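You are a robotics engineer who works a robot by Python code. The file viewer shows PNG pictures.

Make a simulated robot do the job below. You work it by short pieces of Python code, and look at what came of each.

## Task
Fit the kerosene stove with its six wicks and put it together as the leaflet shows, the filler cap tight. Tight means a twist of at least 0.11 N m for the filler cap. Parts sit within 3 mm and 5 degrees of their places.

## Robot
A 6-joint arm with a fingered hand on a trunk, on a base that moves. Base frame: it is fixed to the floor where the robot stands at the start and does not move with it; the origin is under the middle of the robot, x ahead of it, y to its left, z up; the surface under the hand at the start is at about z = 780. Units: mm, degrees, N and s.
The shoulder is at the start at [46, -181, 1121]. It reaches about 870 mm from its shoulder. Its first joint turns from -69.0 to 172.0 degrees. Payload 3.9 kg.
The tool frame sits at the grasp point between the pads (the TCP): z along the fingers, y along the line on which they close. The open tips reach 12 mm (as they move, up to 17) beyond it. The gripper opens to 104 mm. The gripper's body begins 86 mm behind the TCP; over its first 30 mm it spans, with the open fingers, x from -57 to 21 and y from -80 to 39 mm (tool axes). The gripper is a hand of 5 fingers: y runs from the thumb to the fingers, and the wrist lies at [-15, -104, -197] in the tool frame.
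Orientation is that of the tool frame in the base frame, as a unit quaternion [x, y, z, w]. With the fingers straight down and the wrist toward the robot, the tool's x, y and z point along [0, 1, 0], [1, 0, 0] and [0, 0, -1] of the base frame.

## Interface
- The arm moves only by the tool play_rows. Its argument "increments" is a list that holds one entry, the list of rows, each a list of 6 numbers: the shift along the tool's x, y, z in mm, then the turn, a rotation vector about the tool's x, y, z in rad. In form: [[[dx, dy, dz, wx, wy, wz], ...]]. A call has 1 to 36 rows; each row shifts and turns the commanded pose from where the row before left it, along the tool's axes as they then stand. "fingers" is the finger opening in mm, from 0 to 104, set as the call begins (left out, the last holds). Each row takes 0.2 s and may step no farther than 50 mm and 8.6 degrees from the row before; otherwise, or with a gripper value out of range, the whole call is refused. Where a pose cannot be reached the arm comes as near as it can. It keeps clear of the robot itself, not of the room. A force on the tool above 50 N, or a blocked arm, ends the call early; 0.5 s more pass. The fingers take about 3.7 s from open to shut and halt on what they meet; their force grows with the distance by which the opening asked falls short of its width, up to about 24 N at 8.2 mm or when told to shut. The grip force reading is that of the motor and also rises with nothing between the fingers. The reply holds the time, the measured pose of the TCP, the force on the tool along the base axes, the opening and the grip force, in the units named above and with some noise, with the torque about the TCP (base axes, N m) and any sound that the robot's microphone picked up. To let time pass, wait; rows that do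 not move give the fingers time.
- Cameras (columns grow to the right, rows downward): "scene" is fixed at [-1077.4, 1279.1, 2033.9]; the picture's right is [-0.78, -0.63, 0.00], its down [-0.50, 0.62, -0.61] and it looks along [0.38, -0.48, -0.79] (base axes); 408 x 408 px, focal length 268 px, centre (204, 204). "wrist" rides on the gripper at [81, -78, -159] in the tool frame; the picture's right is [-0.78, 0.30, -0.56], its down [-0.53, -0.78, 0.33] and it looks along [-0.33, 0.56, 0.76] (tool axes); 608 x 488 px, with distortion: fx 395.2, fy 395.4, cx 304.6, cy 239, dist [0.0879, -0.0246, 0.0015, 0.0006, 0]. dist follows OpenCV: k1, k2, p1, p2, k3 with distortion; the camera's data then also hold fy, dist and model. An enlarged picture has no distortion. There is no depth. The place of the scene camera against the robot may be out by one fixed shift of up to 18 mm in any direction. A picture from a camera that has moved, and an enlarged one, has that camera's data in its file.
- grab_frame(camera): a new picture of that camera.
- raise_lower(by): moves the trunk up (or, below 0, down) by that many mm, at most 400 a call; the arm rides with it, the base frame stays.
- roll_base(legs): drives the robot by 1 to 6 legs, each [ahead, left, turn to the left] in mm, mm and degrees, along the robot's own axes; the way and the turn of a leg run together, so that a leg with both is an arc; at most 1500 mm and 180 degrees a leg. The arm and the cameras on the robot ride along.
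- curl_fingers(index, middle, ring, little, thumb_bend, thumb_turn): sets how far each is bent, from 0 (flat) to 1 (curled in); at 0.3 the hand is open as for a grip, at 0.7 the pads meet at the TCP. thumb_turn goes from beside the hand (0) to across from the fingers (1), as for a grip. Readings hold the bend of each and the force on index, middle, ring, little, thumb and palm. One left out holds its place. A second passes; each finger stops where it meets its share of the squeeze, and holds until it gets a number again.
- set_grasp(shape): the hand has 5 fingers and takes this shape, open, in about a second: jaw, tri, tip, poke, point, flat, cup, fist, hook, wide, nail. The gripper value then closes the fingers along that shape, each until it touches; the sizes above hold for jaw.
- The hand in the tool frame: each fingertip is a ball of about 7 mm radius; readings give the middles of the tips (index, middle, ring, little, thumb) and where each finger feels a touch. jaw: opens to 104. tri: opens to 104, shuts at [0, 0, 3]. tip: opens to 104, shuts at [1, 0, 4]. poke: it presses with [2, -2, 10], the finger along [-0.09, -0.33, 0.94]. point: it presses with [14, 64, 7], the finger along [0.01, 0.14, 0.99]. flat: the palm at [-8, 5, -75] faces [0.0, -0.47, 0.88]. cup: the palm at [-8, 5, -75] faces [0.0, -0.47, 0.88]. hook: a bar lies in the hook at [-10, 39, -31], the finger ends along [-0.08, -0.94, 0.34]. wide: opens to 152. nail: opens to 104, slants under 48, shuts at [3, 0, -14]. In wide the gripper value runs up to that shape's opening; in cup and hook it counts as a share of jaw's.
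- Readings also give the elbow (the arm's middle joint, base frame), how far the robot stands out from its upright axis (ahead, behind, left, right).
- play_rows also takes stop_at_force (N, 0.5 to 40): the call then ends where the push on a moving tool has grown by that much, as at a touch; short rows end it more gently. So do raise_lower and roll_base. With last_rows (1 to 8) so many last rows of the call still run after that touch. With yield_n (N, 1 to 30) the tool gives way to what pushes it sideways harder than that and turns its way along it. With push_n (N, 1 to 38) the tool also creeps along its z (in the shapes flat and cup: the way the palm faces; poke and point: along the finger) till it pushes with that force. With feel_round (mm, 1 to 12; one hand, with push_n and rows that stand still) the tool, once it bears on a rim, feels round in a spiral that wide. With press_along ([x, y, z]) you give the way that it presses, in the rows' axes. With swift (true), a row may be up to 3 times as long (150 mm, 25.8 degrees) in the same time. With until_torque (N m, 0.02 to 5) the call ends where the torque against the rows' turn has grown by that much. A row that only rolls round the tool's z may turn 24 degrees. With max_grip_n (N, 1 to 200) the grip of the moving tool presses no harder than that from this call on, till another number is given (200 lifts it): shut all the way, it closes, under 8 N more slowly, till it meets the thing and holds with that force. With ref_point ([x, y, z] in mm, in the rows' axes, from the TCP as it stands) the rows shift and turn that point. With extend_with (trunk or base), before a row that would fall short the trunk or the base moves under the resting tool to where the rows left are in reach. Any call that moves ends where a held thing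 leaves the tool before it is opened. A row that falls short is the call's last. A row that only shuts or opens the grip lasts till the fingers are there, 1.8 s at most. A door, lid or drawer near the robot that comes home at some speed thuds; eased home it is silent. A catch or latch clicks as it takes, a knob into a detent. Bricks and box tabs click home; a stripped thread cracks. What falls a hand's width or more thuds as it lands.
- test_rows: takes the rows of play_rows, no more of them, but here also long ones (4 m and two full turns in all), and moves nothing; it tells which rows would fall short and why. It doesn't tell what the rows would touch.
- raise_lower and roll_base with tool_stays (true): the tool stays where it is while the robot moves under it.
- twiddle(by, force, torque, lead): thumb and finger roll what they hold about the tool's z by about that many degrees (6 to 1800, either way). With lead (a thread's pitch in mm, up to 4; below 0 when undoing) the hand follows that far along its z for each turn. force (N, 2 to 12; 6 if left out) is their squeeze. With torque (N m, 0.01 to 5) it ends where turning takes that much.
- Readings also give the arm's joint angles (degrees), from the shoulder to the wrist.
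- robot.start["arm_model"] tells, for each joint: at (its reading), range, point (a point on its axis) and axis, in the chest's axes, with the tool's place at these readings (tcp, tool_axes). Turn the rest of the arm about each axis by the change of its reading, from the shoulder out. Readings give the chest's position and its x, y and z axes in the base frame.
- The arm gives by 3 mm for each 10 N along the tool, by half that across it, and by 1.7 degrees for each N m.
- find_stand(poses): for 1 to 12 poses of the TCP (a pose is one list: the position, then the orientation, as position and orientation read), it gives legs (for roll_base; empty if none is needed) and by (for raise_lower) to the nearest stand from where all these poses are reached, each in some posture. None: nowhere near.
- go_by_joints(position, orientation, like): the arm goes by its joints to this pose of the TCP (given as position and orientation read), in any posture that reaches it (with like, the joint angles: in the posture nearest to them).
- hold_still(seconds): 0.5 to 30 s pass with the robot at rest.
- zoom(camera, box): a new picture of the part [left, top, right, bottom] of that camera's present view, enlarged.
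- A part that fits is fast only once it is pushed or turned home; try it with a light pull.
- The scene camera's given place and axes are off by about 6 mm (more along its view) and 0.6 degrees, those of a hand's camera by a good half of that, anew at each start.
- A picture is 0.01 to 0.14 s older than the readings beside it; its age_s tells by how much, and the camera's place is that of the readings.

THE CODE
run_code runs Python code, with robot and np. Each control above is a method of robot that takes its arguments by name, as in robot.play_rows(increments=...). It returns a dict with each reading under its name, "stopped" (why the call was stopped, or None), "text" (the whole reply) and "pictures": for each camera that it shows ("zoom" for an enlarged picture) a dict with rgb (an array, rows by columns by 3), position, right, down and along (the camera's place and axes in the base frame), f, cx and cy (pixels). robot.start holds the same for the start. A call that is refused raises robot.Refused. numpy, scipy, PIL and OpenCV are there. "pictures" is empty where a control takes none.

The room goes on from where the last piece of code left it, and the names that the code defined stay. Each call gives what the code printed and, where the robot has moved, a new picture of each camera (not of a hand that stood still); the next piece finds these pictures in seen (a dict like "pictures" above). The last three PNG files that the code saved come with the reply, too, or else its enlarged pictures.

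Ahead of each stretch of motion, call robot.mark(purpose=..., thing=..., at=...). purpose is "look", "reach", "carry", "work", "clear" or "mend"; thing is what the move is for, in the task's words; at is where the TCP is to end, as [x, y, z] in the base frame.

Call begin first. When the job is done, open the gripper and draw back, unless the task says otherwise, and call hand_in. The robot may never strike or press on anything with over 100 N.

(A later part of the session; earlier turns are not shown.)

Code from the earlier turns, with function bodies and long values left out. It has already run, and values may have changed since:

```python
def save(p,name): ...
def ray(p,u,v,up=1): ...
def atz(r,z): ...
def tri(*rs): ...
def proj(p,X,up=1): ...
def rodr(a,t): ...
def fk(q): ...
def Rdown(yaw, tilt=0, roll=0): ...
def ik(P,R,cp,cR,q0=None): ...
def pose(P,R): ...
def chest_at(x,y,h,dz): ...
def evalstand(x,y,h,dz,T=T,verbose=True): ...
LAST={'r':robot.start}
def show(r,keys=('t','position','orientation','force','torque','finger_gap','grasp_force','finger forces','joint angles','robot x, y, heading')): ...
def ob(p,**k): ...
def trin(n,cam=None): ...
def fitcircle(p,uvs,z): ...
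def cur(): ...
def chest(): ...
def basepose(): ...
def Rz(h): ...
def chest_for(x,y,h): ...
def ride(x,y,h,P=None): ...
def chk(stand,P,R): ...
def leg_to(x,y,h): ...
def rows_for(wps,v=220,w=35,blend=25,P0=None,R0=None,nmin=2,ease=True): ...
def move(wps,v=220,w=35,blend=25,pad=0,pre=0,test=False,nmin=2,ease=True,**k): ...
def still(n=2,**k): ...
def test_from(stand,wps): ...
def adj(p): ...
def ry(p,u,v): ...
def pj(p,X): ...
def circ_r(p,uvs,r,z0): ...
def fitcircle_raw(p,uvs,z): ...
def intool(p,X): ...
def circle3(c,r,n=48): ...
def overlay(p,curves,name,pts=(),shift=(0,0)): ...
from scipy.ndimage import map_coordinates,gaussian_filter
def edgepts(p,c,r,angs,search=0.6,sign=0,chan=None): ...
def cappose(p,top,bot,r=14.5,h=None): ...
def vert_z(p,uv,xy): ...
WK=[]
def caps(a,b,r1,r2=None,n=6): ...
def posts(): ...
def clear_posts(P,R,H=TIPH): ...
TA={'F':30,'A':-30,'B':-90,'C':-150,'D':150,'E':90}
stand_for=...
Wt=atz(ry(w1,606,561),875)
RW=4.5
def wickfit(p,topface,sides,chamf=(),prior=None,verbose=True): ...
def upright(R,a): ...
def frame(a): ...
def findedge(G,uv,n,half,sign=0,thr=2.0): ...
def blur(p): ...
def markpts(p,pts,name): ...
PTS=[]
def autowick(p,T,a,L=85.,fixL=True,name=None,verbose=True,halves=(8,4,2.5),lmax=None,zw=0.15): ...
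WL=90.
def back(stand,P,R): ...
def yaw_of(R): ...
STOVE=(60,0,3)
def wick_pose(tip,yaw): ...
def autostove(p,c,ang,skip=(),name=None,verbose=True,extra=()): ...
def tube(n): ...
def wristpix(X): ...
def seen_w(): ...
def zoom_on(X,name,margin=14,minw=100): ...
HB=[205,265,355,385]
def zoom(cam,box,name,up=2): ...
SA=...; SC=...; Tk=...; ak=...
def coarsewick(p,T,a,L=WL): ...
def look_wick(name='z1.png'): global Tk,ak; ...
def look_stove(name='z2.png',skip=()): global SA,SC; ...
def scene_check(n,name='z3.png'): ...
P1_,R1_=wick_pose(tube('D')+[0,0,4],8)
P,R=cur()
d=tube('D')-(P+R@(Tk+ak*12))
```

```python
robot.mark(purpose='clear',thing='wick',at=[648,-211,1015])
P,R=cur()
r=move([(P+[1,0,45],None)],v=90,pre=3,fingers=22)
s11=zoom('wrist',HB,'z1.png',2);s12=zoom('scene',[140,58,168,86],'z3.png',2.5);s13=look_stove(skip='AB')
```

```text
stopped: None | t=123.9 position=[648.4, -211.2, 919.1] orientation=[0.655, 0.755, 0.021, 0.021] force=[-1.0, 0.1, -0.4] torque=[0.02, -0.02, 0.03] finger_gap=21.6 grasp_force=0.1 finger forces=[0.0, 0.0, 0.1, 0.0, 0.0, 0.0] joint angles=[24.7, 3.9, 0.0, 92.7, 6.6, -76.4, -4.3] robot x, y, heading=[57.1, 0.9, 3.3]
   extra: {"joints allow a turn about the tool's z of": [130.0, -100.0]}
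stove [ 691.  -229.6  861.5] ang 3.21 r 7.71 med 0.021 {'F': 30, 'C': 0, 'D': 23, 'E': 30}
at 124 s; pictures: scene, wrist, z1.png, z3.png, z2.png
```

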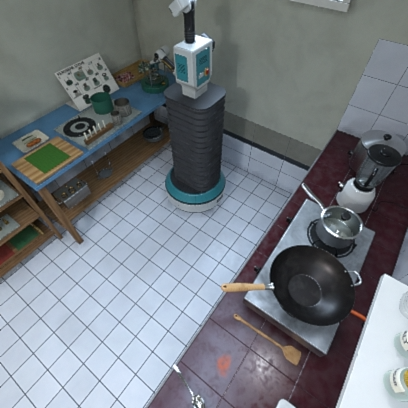

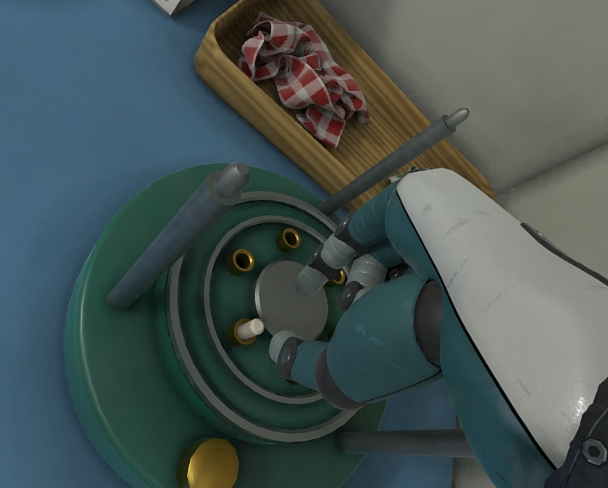

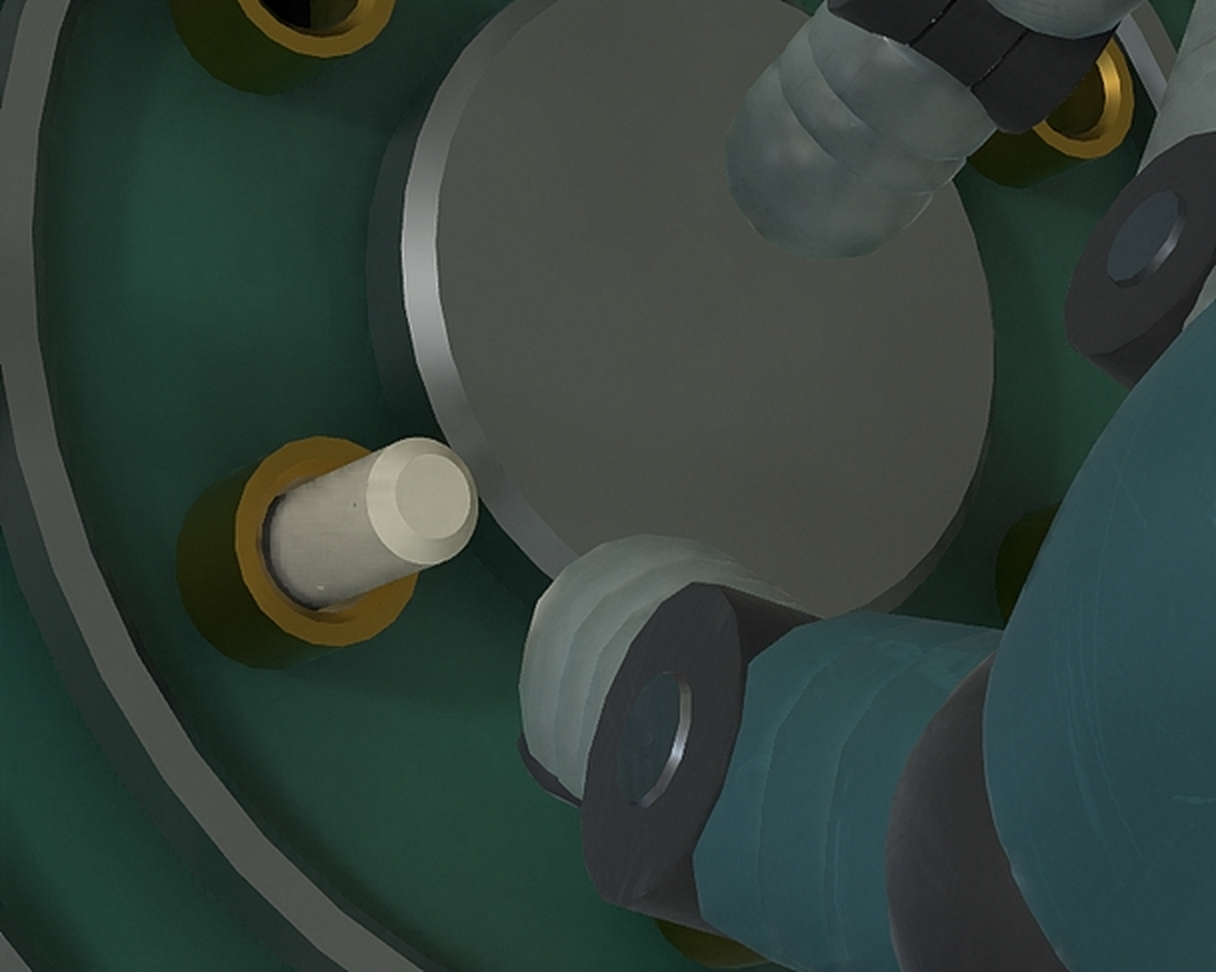

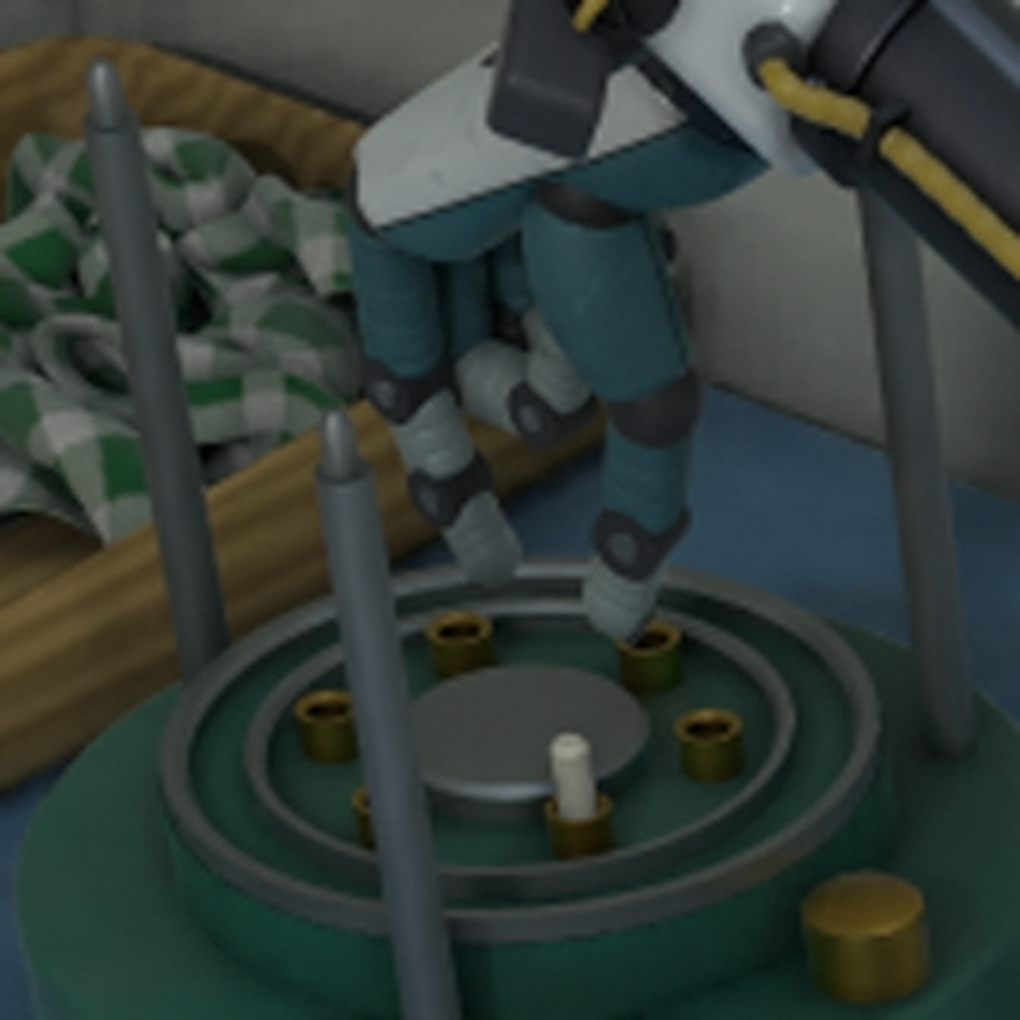

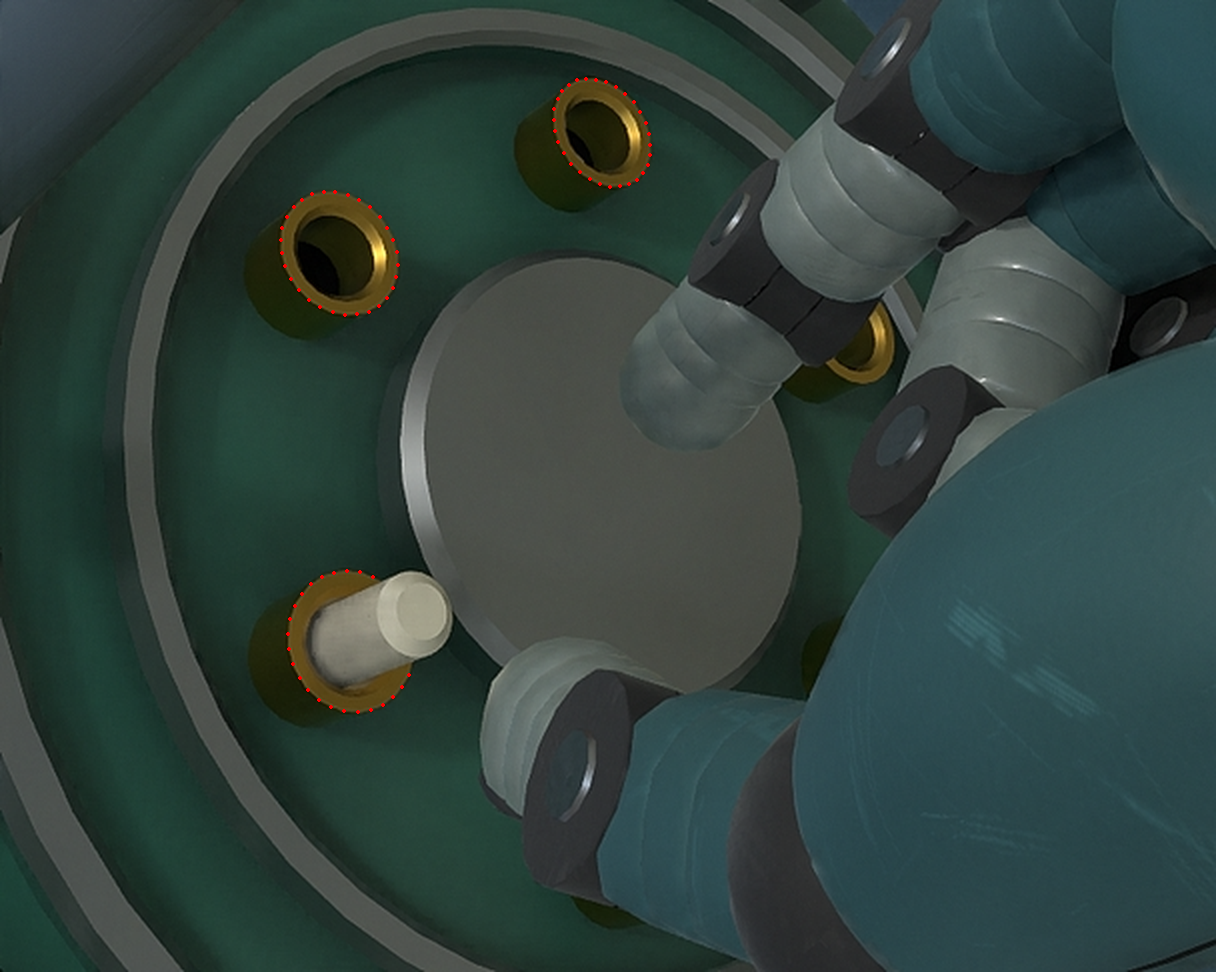

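```python
print('proud',vert_z(s11,(433,495),tube('D')[:2])-tube('D'))
def coarsewick(p,T,a,L=WL,rigid=0):
    P,R=p['tcp'],p['R'];g=blur(p);up=p['up'];S=g.sum(2)+1
    rb=(g[:,:,0]-g[:,:,2])/S;rg=(g[:,:,0]-g[:,:,1])/S
    def px(X):return pj(p,P+np.atleast_2d(X)@R.T)/up
    m=(rb>0.010)&(rb<0.09)&(np.abs(rg)<0.025);m&=S>0.62*np.percentile(S[m],97);m=gaussian_filter(m.astype(float),1.5)
    cam=R.T@(adj(p)['position']-P)
    def score(T,B):
        a=(B-T)/np.linalg.norm(B-T);n=np.cross(a,cam-T);n/=np.linalg.norm(n);k=np.cross(n,a)
        ls=np.arange(4,L-2,4.)[:,None];an=np.radians(np.arange(-80,81,8))[:,None];dv=np.cos(an)*k+np.sin(an)*n
        sc=0
        for r,sg in ((RW-.7,1),(RW+.7,-1)):
            uv=px(np.vstack([T+a*ls+r*n,T+a*ls-r*n,T+a*(L-1.5)+r*dv,T+a*1.5-r*dv]));sc+=sg*map_coordinates(m,[uv[:,1]-.5,uv[:,0]-.5],order=1).sum()
        return sc
    u,v=frame(a)
    def grid(r,s):return [u*x+v*y for x in np.arange(-r,r+.01,s) for y in np.arange(-r,r+.01,s)]
    if rigid:T=max((T+d for d in grid(rigid,.7)),key=lambda t:score(t,t+a*L))
    B=T+a*L
    for rngB,stB,rngT,stT in ((2 if rigid else 12,1.,3,.5),(1.5,.3,1,.25)):
        B=max((B+d for d in grid(rngB,stB)),key=lambda b:score(T,b))
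        T=max((T+d for d in grid(rngT,stT)),key=lambda t:score(t,B))
    return T,(B-T)/np.linalg.norm(B-T)
ZW=878.5
def look_block(W,name='z1.png',zw=0.15):
    P,R=cur();p=zoom_on([W,W-[0,0,56]],name,26)
    T,a=coarsewick(p,R.T@(W-P),R.T@[0,0,-1.],57.,rigid=10)
    T,a,_=autowick(p,T,a,WL,True,name,halves=(6,4,2.5),lmax=50,zw=zw);Wn=P+R@T;print('wick top',Wn,'moved',Wn-W);return Wn,len(PTS)>=42
GW=np.array([1.1,2.4,-5.0])
def go_pick(i,rel,roll,h):
    global Wt,Rp
    P,R=cur();b=basepose()
    if P[2]<1000:
        robot.mark(purpose='clear',thing='wick',at=[float(P[0]),float(P[1]),1015])
        move([(np.r_[P[:2],955],None),(np.r_[P[:2],1015],Rdown(b[2]+rel,-5,roll))],v=160)
    W=np.r_[WK[i][:2],ZW];s=stand_for(W,h);print('stand',np.array(s))
    robot.mark(purpose='reach',thing='wick',at=[float(W[0]),float(W[1]),874])
    show(robot.roll_base(legs=[leg_to(*s)]))
    Wt,ok=look_block(W,zw=1.0);Rp=Rdown(yaw_of(cur()[1]),-5,roll)
    if not ok:return False
    move([(Wt-Rp@GW+[0,0,30],Rp),(Wt-Rp@GW,None)],v=130,blend=10,pad=2)
    Wt,ok=look_block(Wt,'z2.png');P,R=cur();print('offset',R.T@(Wt-P)-GW);return ok
print(go_pick(1,14,0,45))
```

```text
proud [-0.  -0.  15.4]
stopped: None | t=125.6 position=[650.9, -211.0, 1014.0] orientation=[0.594, 0.804, 0.031, 0.023] force=[0.8, -0.3, 0.6] torque=[-0.01, -0.01, -0.04] finger_gap=21.6 grasp_force=0.0 finger forces=[0.0, 0.1, 0.0, 0.1, 0.0, 0.1] joint angles=[32.4, 8.2, 0.0, 100.4, 17.2, -91.0, -8.9] robot x, y, heading=[57.0, 0.9, 3.3]
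   extra: {"joints allow a turn about the tool's z of": [120.0, -80.0]}
stand [-63.9 214.4  45. ]
stopped: None | t=128.0 position=[524.5, 443.4, 1012.5] orientation=[0.272, 0.962, 0.038, 0.01] force=[0.1, -0.8, 0.4] torque=[0.01, 0.02, 0.01] finger_gap=21.6 grasp_force=0.1 finger forces=[0.0, 0.1, 0.0, 0.0, 0.0, 0.0] joint angles=[32.3, 8.4, 0.0, 100.3, 17.3, -90.9, -8.9] robot x, y, heading=[-64.4, 217.8, 44.8]
top [  7.5  -7.  133.9] tilt [ 0.1 -4.4] L 90.0 tip [  7.7 -13.9 223.6] worldtilt [-0.1  0.2] med 0.015 51
wick top [519.8 450.4 878.5] moved [-0.7 -0.9 -0. ]
stopped: None | t=129.9 position=[517.7, 448.3, 873.4] orientation=[0.273, 0.961, 0.041, 0.013] force=[0.1, 0.0, 0.5] torque=[0.03, -0.04, 0.01] finger_gap=21.6 grasp_force=0.1 finger forces=[0.0, 0.0, 0.0, 0.0, 0.1, 0.0] joint angles=[22.6, 5.9, 0.0, 87.7, 15.7, -68.9, -14.3] robot x, y, heading=[-64.4, 217.8, 44.7]
   extra: {'mean force': [-0.23, 0.59, 0.43], "joints allow a turn about the tool's z of": [140.0, -90.0]}
top [ 0.1  2.2 -4.5] tilt [ 0.4 -4.9] L 90.0 tip [ 0.6 -5.6 85.2] worldtilt [-0.2  0.1] med 0.009 51
wick top [518.6 449.8 878. ] moved [-1.2 -0.6 -0.4]
offset [-1.  -0.2  0.5]
True
at 130 s; pictures: scene, wrist, z1.png, z2.png
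```

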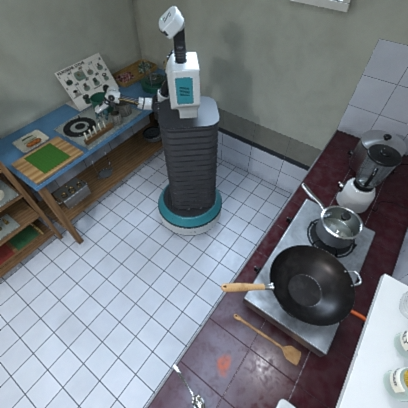

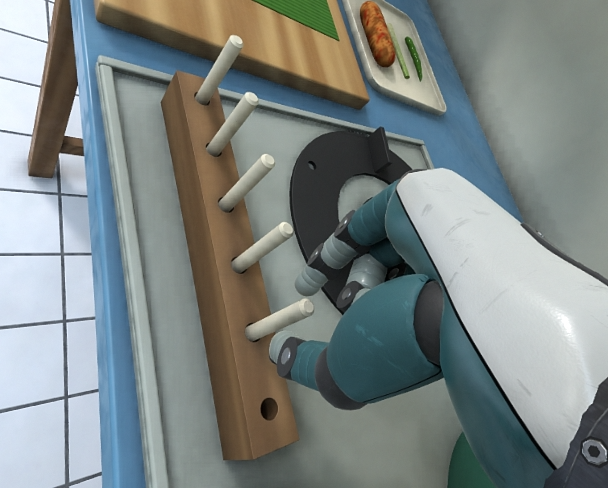

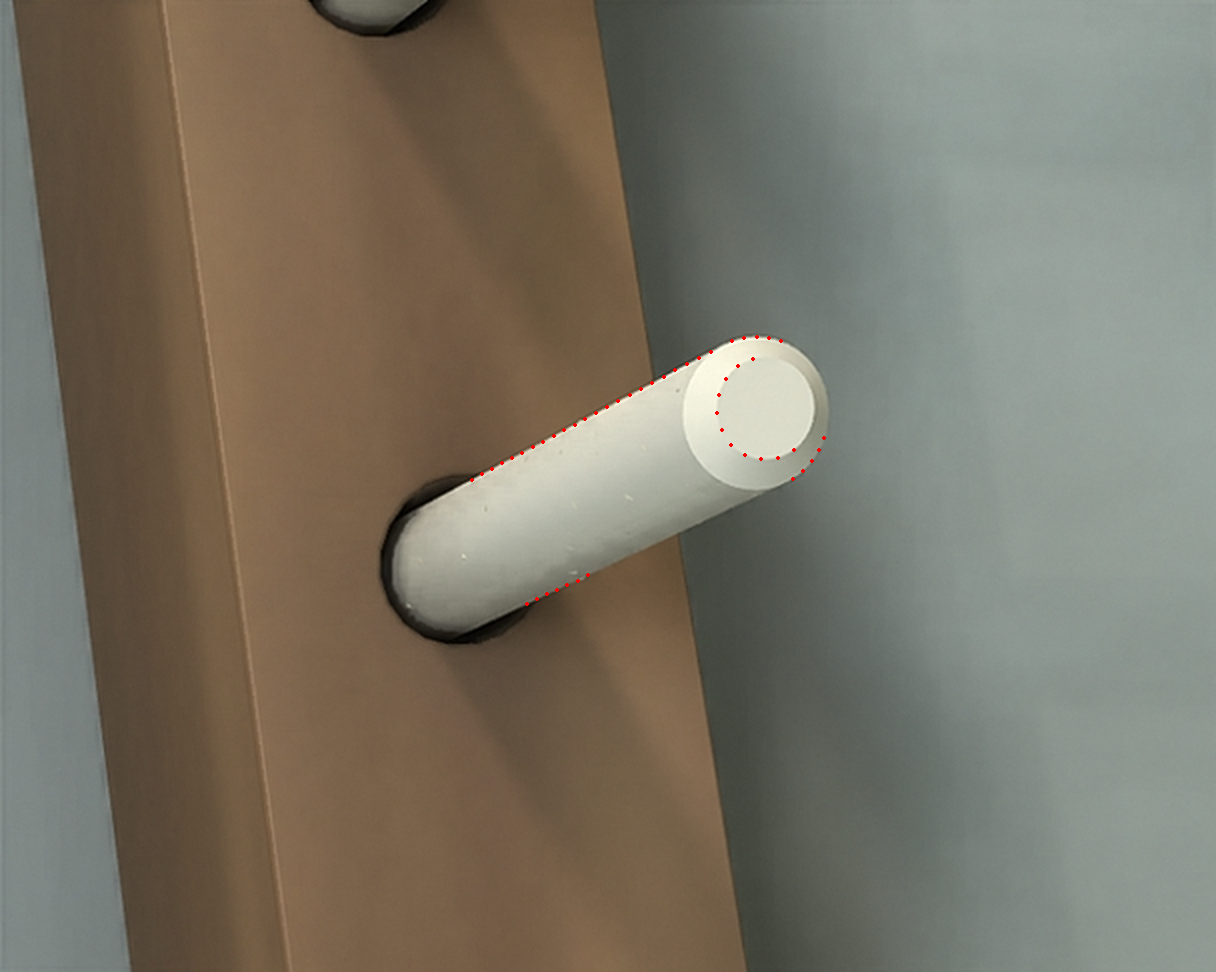

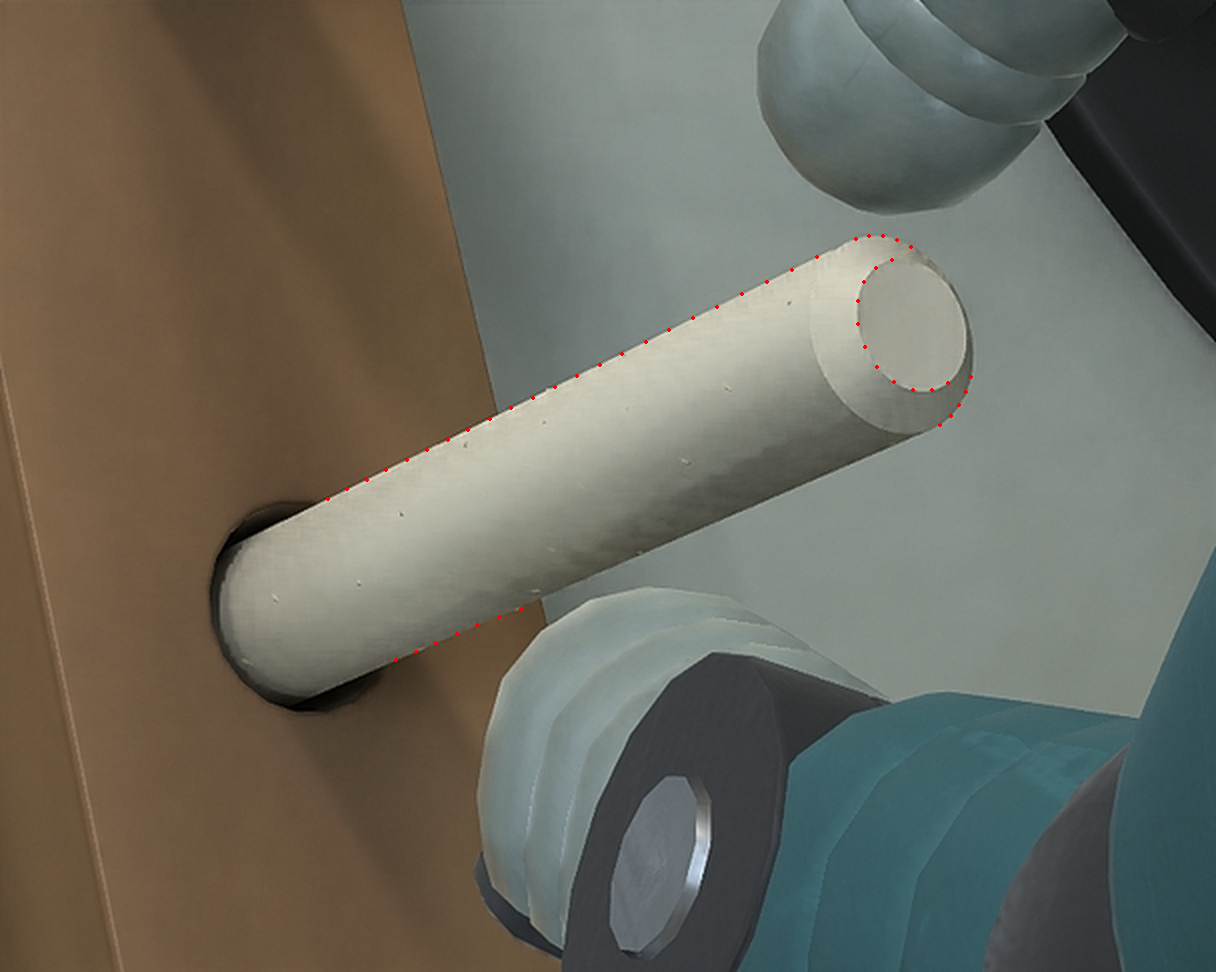

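```python
def grip_wick():
    global Tk,ak
    P,R=cur();d=Wt-R@GW-P
    if abs(d[2])<1.5:d[2]=0
    r=move([(P+d,None)],pad=3,fingers=0,max_grip_n=7)
    Tk=GW.copy();ak=R.T@[0,0,-1.]
    p=zoom('wrist',HB,'z1.png',2);T,a=coarsewick(p,Tk,ak,57.);Tk,ak,_=autowick(p,T,a,WL,True,'z1.png',halves=(6,4,2.5),lmax=50)
    return 3.5<r['finger_gap']<10 and min(r['finger forces'][0],r['finger forces'][4])>3
def carry_wick(n,yaw):
    Ph,Rh=wick_pose(tube(n)+[0,0,143],yaw);P,R=cur()
    robot.mark(purpose='carry',thing='wick',at=[float(Ph[0]),float(Ph[1]),875])
    wps=[(P+[0,0,85],None),back(STOVE,Ph,Rh)]
    t=robot.test_rows(increments=[rows_for(wps)])
    if 'every row' not in t['text']:print(t['text']);return False
    r=move(wps,v=140,blend=20)
    if r['stopped']:return False
    r=show(robot.roll_base(legs=[leg_to(*STOVE)]))
    if r['stopped']:return False
    return lower_wick(n,yaw)
def lower_wick(n,yaw):
    ok=look_wick();look_stove()
    if not ok:return False
    Pt,Rt=wick_pose(tube(n)+[0,0,10],yaw);print('post clearance',clear_posts(Pt,Rt),clear_posts(np.r_[Pt[:2],SC[2]+15],Rt))
    if clear_posts(Pt,Rt).min()<8:return False
    move([(Pt,Rt)],v=130,pad=1)
    ok=look_wick();look_stove();P,R=cur();print('tip-tube',P+R@(Tk+ak*WL)-tube(n));scene_check(n);return ok
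if grip_wick():print(carry_wick('E',18))
```

```text
stopped: None | t=131.9 position=[518.7, 448.8, 873.5] orientation=[0.273, 0.961, 0.041, 0.013] force=[-0.2, 0.7, 0.2] torque=[0.0, 0.0, 0.02] finger_gap=5.5 grasp_force=7.2 finger forces=[6.2, 0.0, 0.0, 0.0, 6.5, 0.0] joint angles=[22.6, 6.1, 0.0, 87.8, 15.9, -69.0, -14.3] robot x, y, heading=[-64.4, 217.8, 44.7]
   extra: {'mean force': [0.0, -0.1, -0.09], 'touch': [[0.4, 3.8, 3.2], None, None, None, [-0.8, -4.8, 2.5]], "joints allow a turn about the tool's z of": [140.0, -90.0]}
top [-0.6  0.6 -4.8] tilt [ 1.2 -3.3] L 90.0 tip [ 1.3 -4.5 85. ] worldtilt [-0.  2.] med 0.011 51
stopped: None | t=135.0 position=[525.4, 498.5, 1090.6] orientation=[0.26, 0.965, 0.026, 0.016] force=[0.9, -0.2, 0.2] torque=[0.0, -0.03, 0.0] finger_gap=5.2 grasp_force=6.8 finger forces=[5.9, 0.1, 0.1, 0.1, 6.0, 0.1] joint angles=[47.0, 1.2, 0.0, 91.2, 10.4, -97.9, -11.0] robot x, y, heading=[-64.4, 217.8, 44.7]
   extra: {'touch': [[0.2, 3.5, 4.5], None, None, None, [-1.3, -3.8, 2.6]], "joints allow a turn about the tool's z of": [120.0, -80.0]}
stopped: None | t=137.4 position=[694.4, -176.2, 1090.6] orientation=[0.583, 0.812, 0.018, 0.024] force=[-0.5, 0.3, 0.0] torque=[-0.03, 0.05, -0.01] finger_gap=5.1 grasp_force=7.0 finger forces=[6.3, 0.1, 0.0, 0.0, 6.2, 0.0] joint angles=[47.2, 0.9, 0.0, 91.0, 9.9, -97.9, -11.2] robot x, y, heading=[65.3, -6.7, 3.2]
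   extra: {'touch': [[0.2, 5.3, 4.8], None, None, None, [0.0, -4.0, 3.3]]}
top [-0.5  1.2 -4.7] tilt [ 0.9 -4. ] L 90.0 tip [ 0.9 -5.1 85.1] worldtilt [-0.7 -0.4] med 0.008 99
stove [ 692.3 -228.8  862.3] ang 3.11 r 7.71 med 0.024 {'F': 30, 'A': 30, 'B': 30, 'C': 30, 'D': 24, 'E': 30}
post clearance [32.9 68.9 98.7] [23.8 65.4 62.4]
stopped: None | t=139.8 position=[688.7, -185.3, 958.7] orientation=[0.587, 0.809, 0.024, 0.029] force=[0.2, -0.5, 0.1] torque=[0.01, 0.02, 0.02] finger_gap=4.8 grasp_force=7.2 finger forces=[6.3, 0.1, 0.1, 0.0, 6.2, 0.0] joint angles=[33.6, 2.2, 0.0, 87.3, 11.1, -79.9, -13.5] robot x, y, heading=[65.3, -6.7, 3.2]
   extra: {'touch': [[-0.8, 4.2, 3.6], None, None, None, [-1.1, -4.1, 2.7]], "joints allow a turn about the tool's z of": [130.0, -80.0]}
top [ 0.7 -0.2 -3.7] tilt [-0.2 -2.9] L 90.0 tip [ 0.5 -4.8 86.1] worldtilt [ 1.6 -0.8] med 0.014 94
stove [ 691.  -230.5  861.6] ang 3.08 r 7.71 med 0.025 {'F': 6, 'A': 16, 'B': 30, 'C': 26, 'D': 23, 'E': 25}
tip-tube [ 1.9 -1.  10.9]
True
at 140 s; pictures: scene, wrist, z1.png, z2.png, z3.png
```

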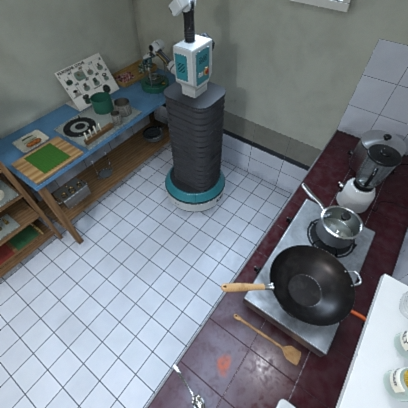

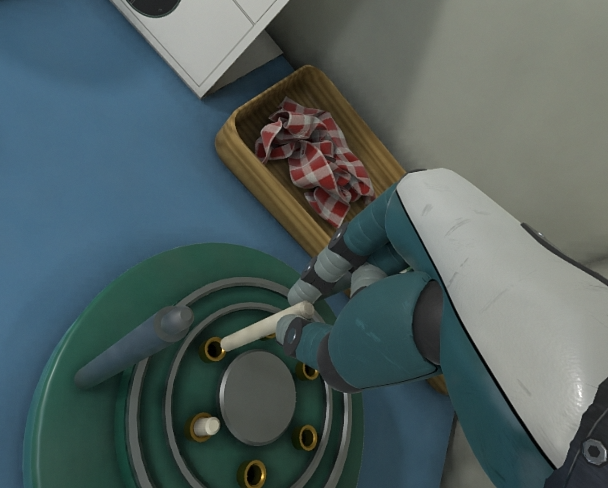

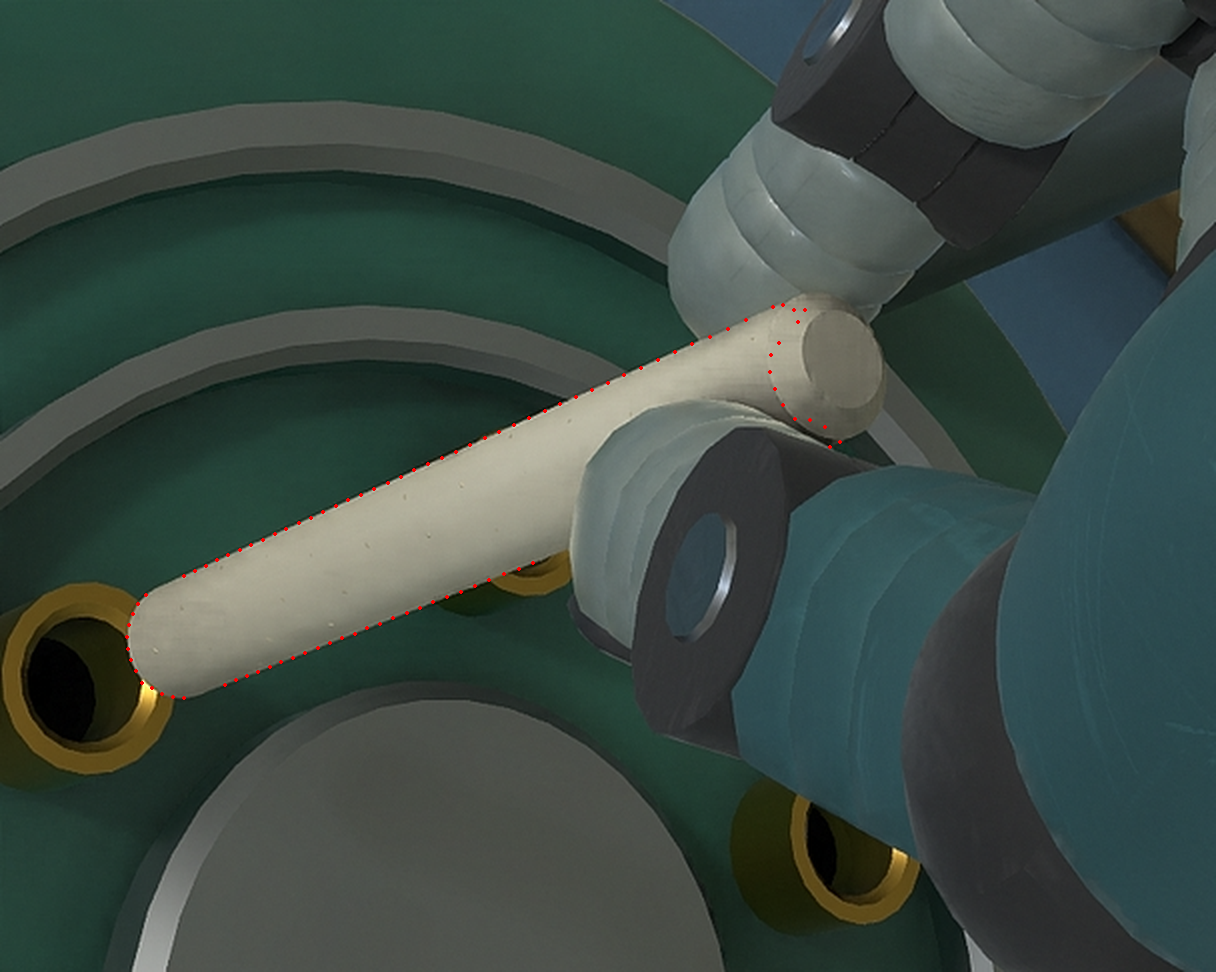

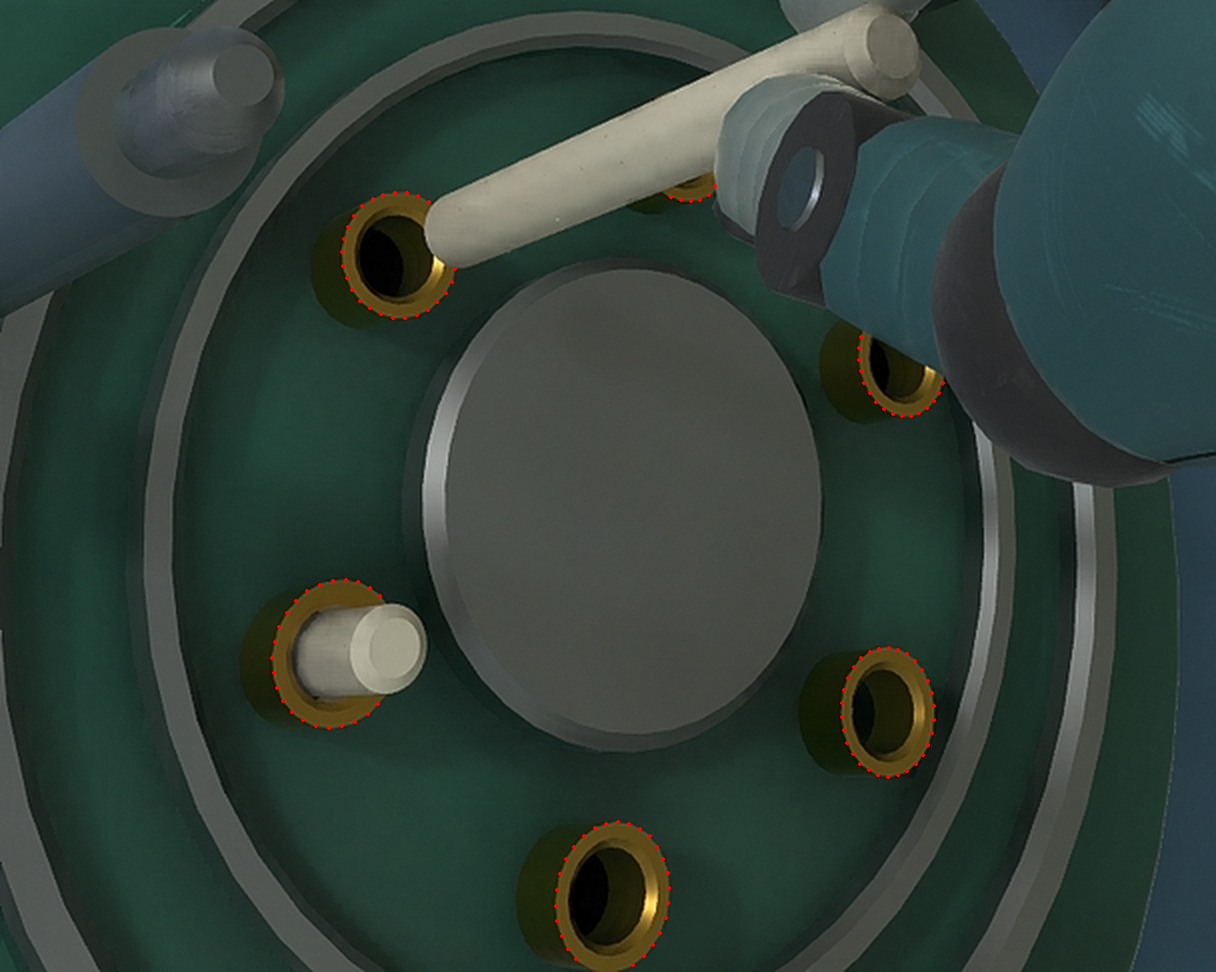

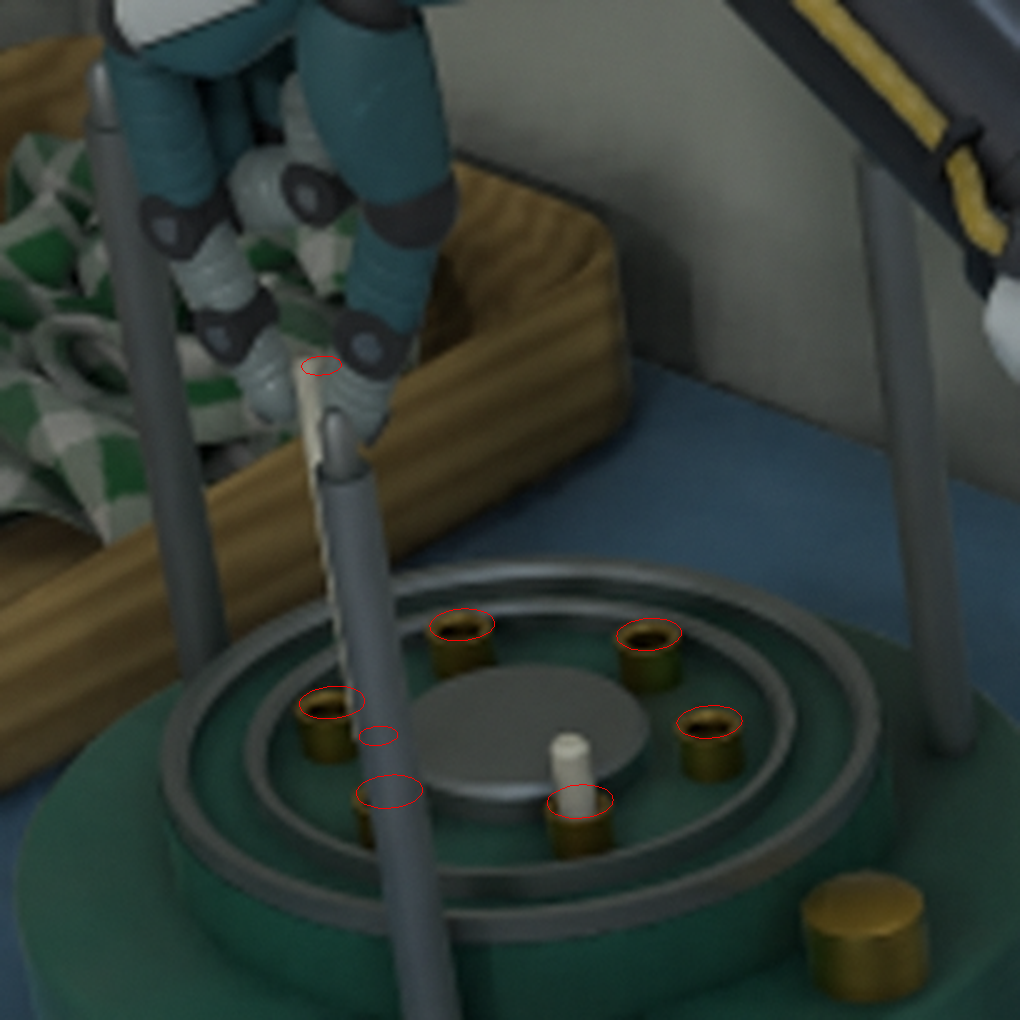

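```python
def wick_inliers(p,T,a):
    P,R=p['tcp'],p['R'];n=0
    for e in PTS:
        o,d=ry(p,*(e*p['up']));o=R.T@(o-P);d=R.T@d;k=np.cross(d,a);es=[abs(abs((o-T)@k)/np.linalg.norm(k)-RW)]
        for h,r in ((0,3.),(1.5,RW),(WL-1.5,RW)):
            C=T+a*h;es.append(abs(np.linalg.norm(o+d*((C-o)@a)/(d@a)-C)-r))
        n+=min(es)<0.06
    return n
def look_wick(name='z1.png'):
    global Tk,ak
    p=zoom('wrist',HB,name,2);T,a=coarsewick(p,Tk,ak);B=T+a*WL;best=None
    for T0 in (Tk,T,T+[-1,1,0],T-a*1.5,T+a*1.5,Tk+[-1,1,0]):
        a0=(B-T0)/np.linalg.norm(B-T0)
        r_=autowick(p,T0,a0,WL,True,None,False,halves=(6,4,2.5),zw=0.08);n=wick_inliers(p,r_[0],r_[1])
        if best is None or n>best[0]:best=(n,r_)
        if n>=94:break
    Tk,ak,_=autowick(p,best[1][0],best[1][1],WL,True,name,halves=(4,2.5),zw=0.08);n=wick_inliers(p,Tk,ak);print('inliers',n);return n>=82
def insert_wick(n,depth=14):
    yaw=yaw_of(cur()[1]);P1_,R1_=wick_pose(tube(n)+[0,0,4],yaw);Pe=np.r_[P1_[:2],SC[2]+depth]
    robot.mark(purpose='work',thing='wick',at=[float(x) for x in Pe])
    r=move([(P1_,R1_),(Pe,None)],v=21,w=7,blend=1,stop_at_force=3)
    zoom('wrist',HB,'z1.png',2);zoom('scene',[140,58,168,86],'z3.png',2.5);return r
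if look_wick():
    P,R=cur();print('tip-tube',P+R@(Tk+ak*WL)-tube('E'))
    r=insert_wick('E')
```

```text
top [-0.5  1.3 -4.6] tilt [ 0.9 -4.1] L 90.0 tip [ 0.9 -5.1 85.2] worldtilt [ 0.2 -0.2] med 0.012 99
inliers 91
tip-tube [ 1.4 -0.7 11.8]
stopped: None | t=144.6 position=[687.3, -182.6, 873.9] orientation=[0.588, 0.808, 0.025, 0.025] force=[0.2, 0.4, -0.1] torque=[-0.03, 0.0, -0.01] finger_gap=4.9 grasp_force=7.4 finger forces=[6.4, 0.0, 0.1, 0.1, 6.4, 0.0] joint angles=[29.2, 2.0, 0.0, 78.4, 12.0, -67.2, -15.8] robot x, y, heading=[65.3, -6.7, 3.2]
   extra: {'touch': [[0.5, 3.8, 3.8], None, None, None, [-1.4, -4.2, 3.1]], "joints allow a turn about the tool's z of": [110.0, -70.0]}
at 145 s; pictures: scene, wrist, z1.png, z3.png
```

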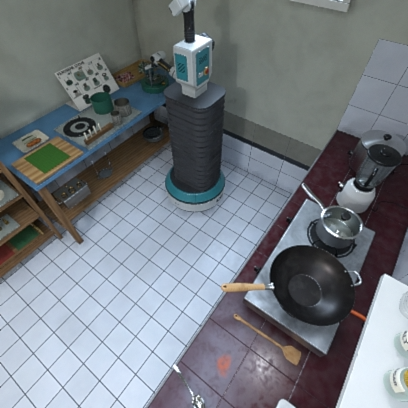

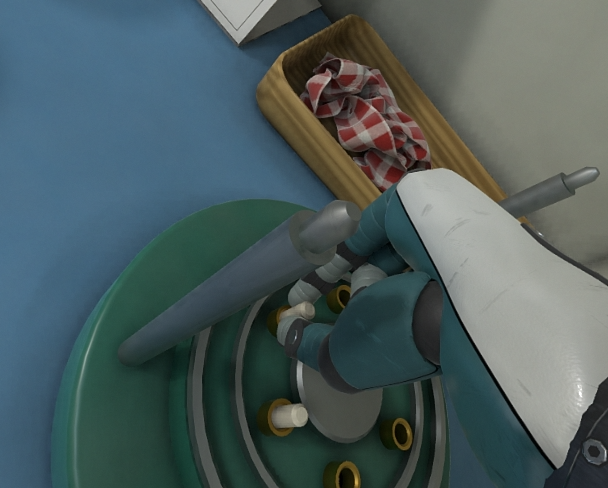

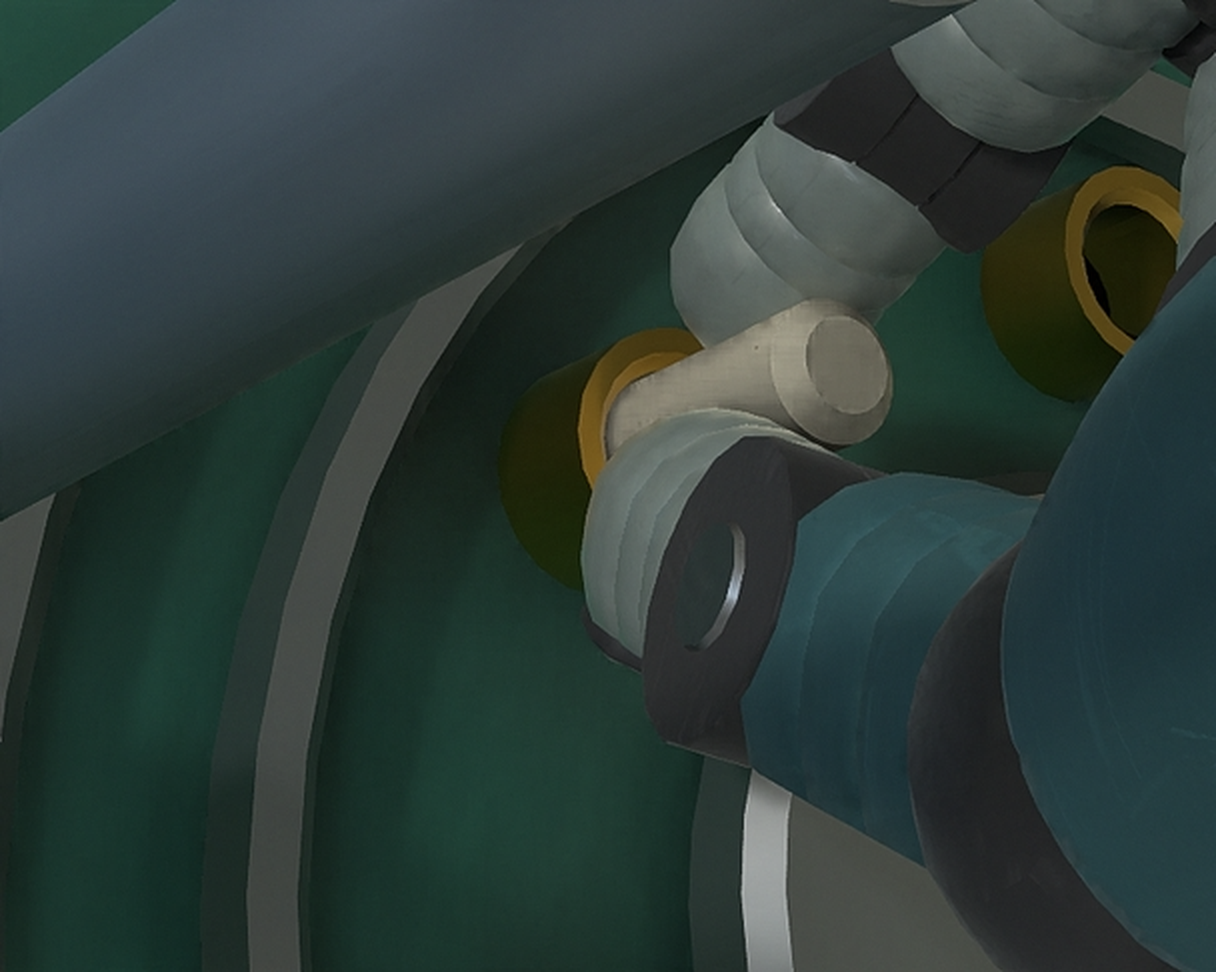

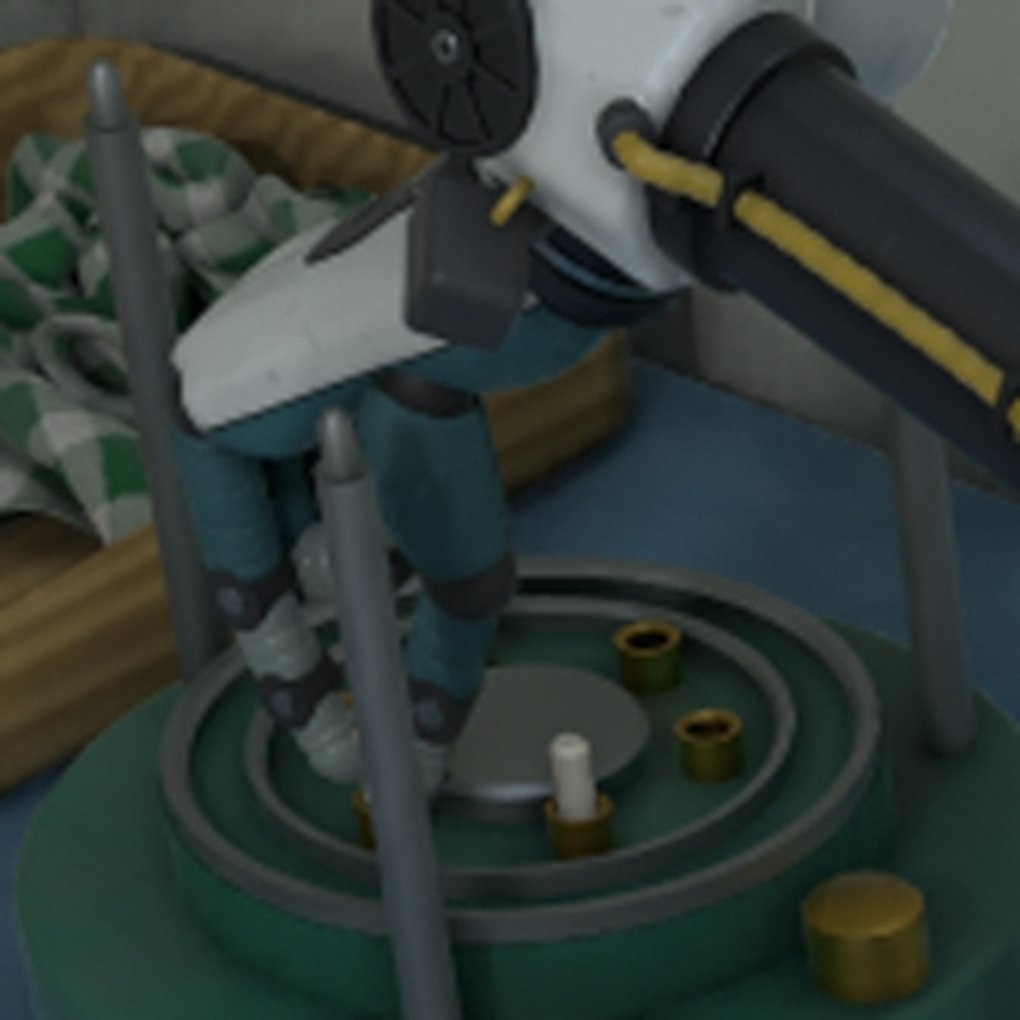

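```python
GW=np.array([0.3,1.7,-5.5])
def go_pick(i,rel,roll,h,rad=None):
    global Wt,Rp
    P,R=cur();b=basepose()
    if P[2]<1000:
        Pe=np.r_[P[:2],1015]
        if rad is not None:Pe[:2]=b[:2]+(Rz(b[2])@[rad[0],rad[1],0])[:2]
        robot.mark(purpose='clear',thing='wick',at=[float(x) for x in Pe])
        r=move([(np.r_[P[:2],945],None),(Pe,Rdown(b[2]+rel,-4,roll))],v=150,pre=3,fingers=22)
        if r['stopped']:return False
        zoom('scene',[140,58,168,86],'z0.png',2)
    W=np.r_[WK[i][:2],ZW]+[-1,-1,0];s=stand_for(W,h);print('stand',np.array(s))
    robot.mark(purpose='reach',thing='wick',at=[float(W[0]),float(W[1]),874])
    r=show(robot.roll_base(legs=[leg_to(*s)]))
    if r['stopped']:return False
    Wt,ok=look_block(W,zw=1.0);Rp=Rdown(basepose()[2]+rel,-4,roll)
    if not ok:return False
    wps=[(Wt-Rp@GW+[0,0,30],Rp),(Wt-Rp@GW,None)]
    t=robot.test_rows(increments=[rows_for(wps)])
    if 'every row' not in t['text']:print(t['text']);return False
    move(wps,v=130,blend=10,pad=1)
    Wt,ok=look_block(Wt,'z2.png');P,R=cur();print('offset',R.T@(Wt-P)-GW);return ok
def show(r,keys=('t','position','force','finger_gap','finger forces','joint angles','robot x, y, heading')):
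    LAST['r']=r
    print('stopped:',r['stopped'],'|',' '.join(f"{k}={r.get(k)}" for k in keys))
    std={'stopped','text','t','position','orientation','force','torque','finger_gap','grasp_force','shape','bend','finger forces','fingertips','joint angles','elbow','trunk travel left (down, up)','robot x, y, heading','stands out','chest position','chest axes','pictures',"joints allow a turn about the tool's z of"}
    ex={k:v for k,v in r.items() if k not in std}
    if ex:print('   extra:',ex)
    return r
print(go_pick(2,2,0,55))
```

```text
stopped: None | t=147.7 position=[686.4, -182.8, 1015.5] force=[0.1, -0.8, 0.2] finger_gap=24.6 finger forces=[0.1, 0.0, 0.0, 0.0, 0.0, 0.0] joint angles=[37.0, -1.8, 0.0, 91.8, -0.6, -86.9, -1.4] robot x, y, heading=[65.3, -6.7, 3.2]
stand [ -6.3 113.1  55. ]
stopped: None | t=150.9 position=[512.6, 498.5, 1014.5] force=[0.1, -0.6, 0.8] finger_gap=24.6 finger forces=[0.0, 0.0, 0.0, 0.0, 0.0, 0.0] joint angles=[37.0, -1.9, 0.0, 91.8, -0.7, -86.9, -1.5] robot x, y, heading=[-4.6, 109.8, 56.1]
top [ -5.8 -12.8 135.4] tilt [ 0.1 -4. ] L 90.0 tip [ -5.7 -19.1 225.2] worldtilt [-0.1  0.1] med 0.016 51
wick top [515.7 492.8 878.5] moved [-0.5  0.5  0. ]
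stopped: None | t=152.8 position=[514.9, 491.4, 872.5] force=[0.7, -0.2, 0.0] finger_gap=24.6 finger forces=[0.0, 0.0, 0.0, 0.1, 0.0, 0.1] joint angles=[27.0, -0.6, 0.0, 80.1, 0.7, -65.3, -1.8] robot x, y, heading=[-4.6, 109.8, 56.0]
top [ 1.7  0.5 -5.2] tilt [-1.8 -1.8] L 90.0 tip [-1.2 -2.3 84.7] worldtilt [2.7 1. ] med 0.027 50
wick top [513.6 492.4 877.8] moved [-2.1 -0.4 -0.7]
offset [ 1.4 -1.2  0.3]
True
at 153 s; pictures: scene, wrist, z0.png, z1.png, z2.png
```

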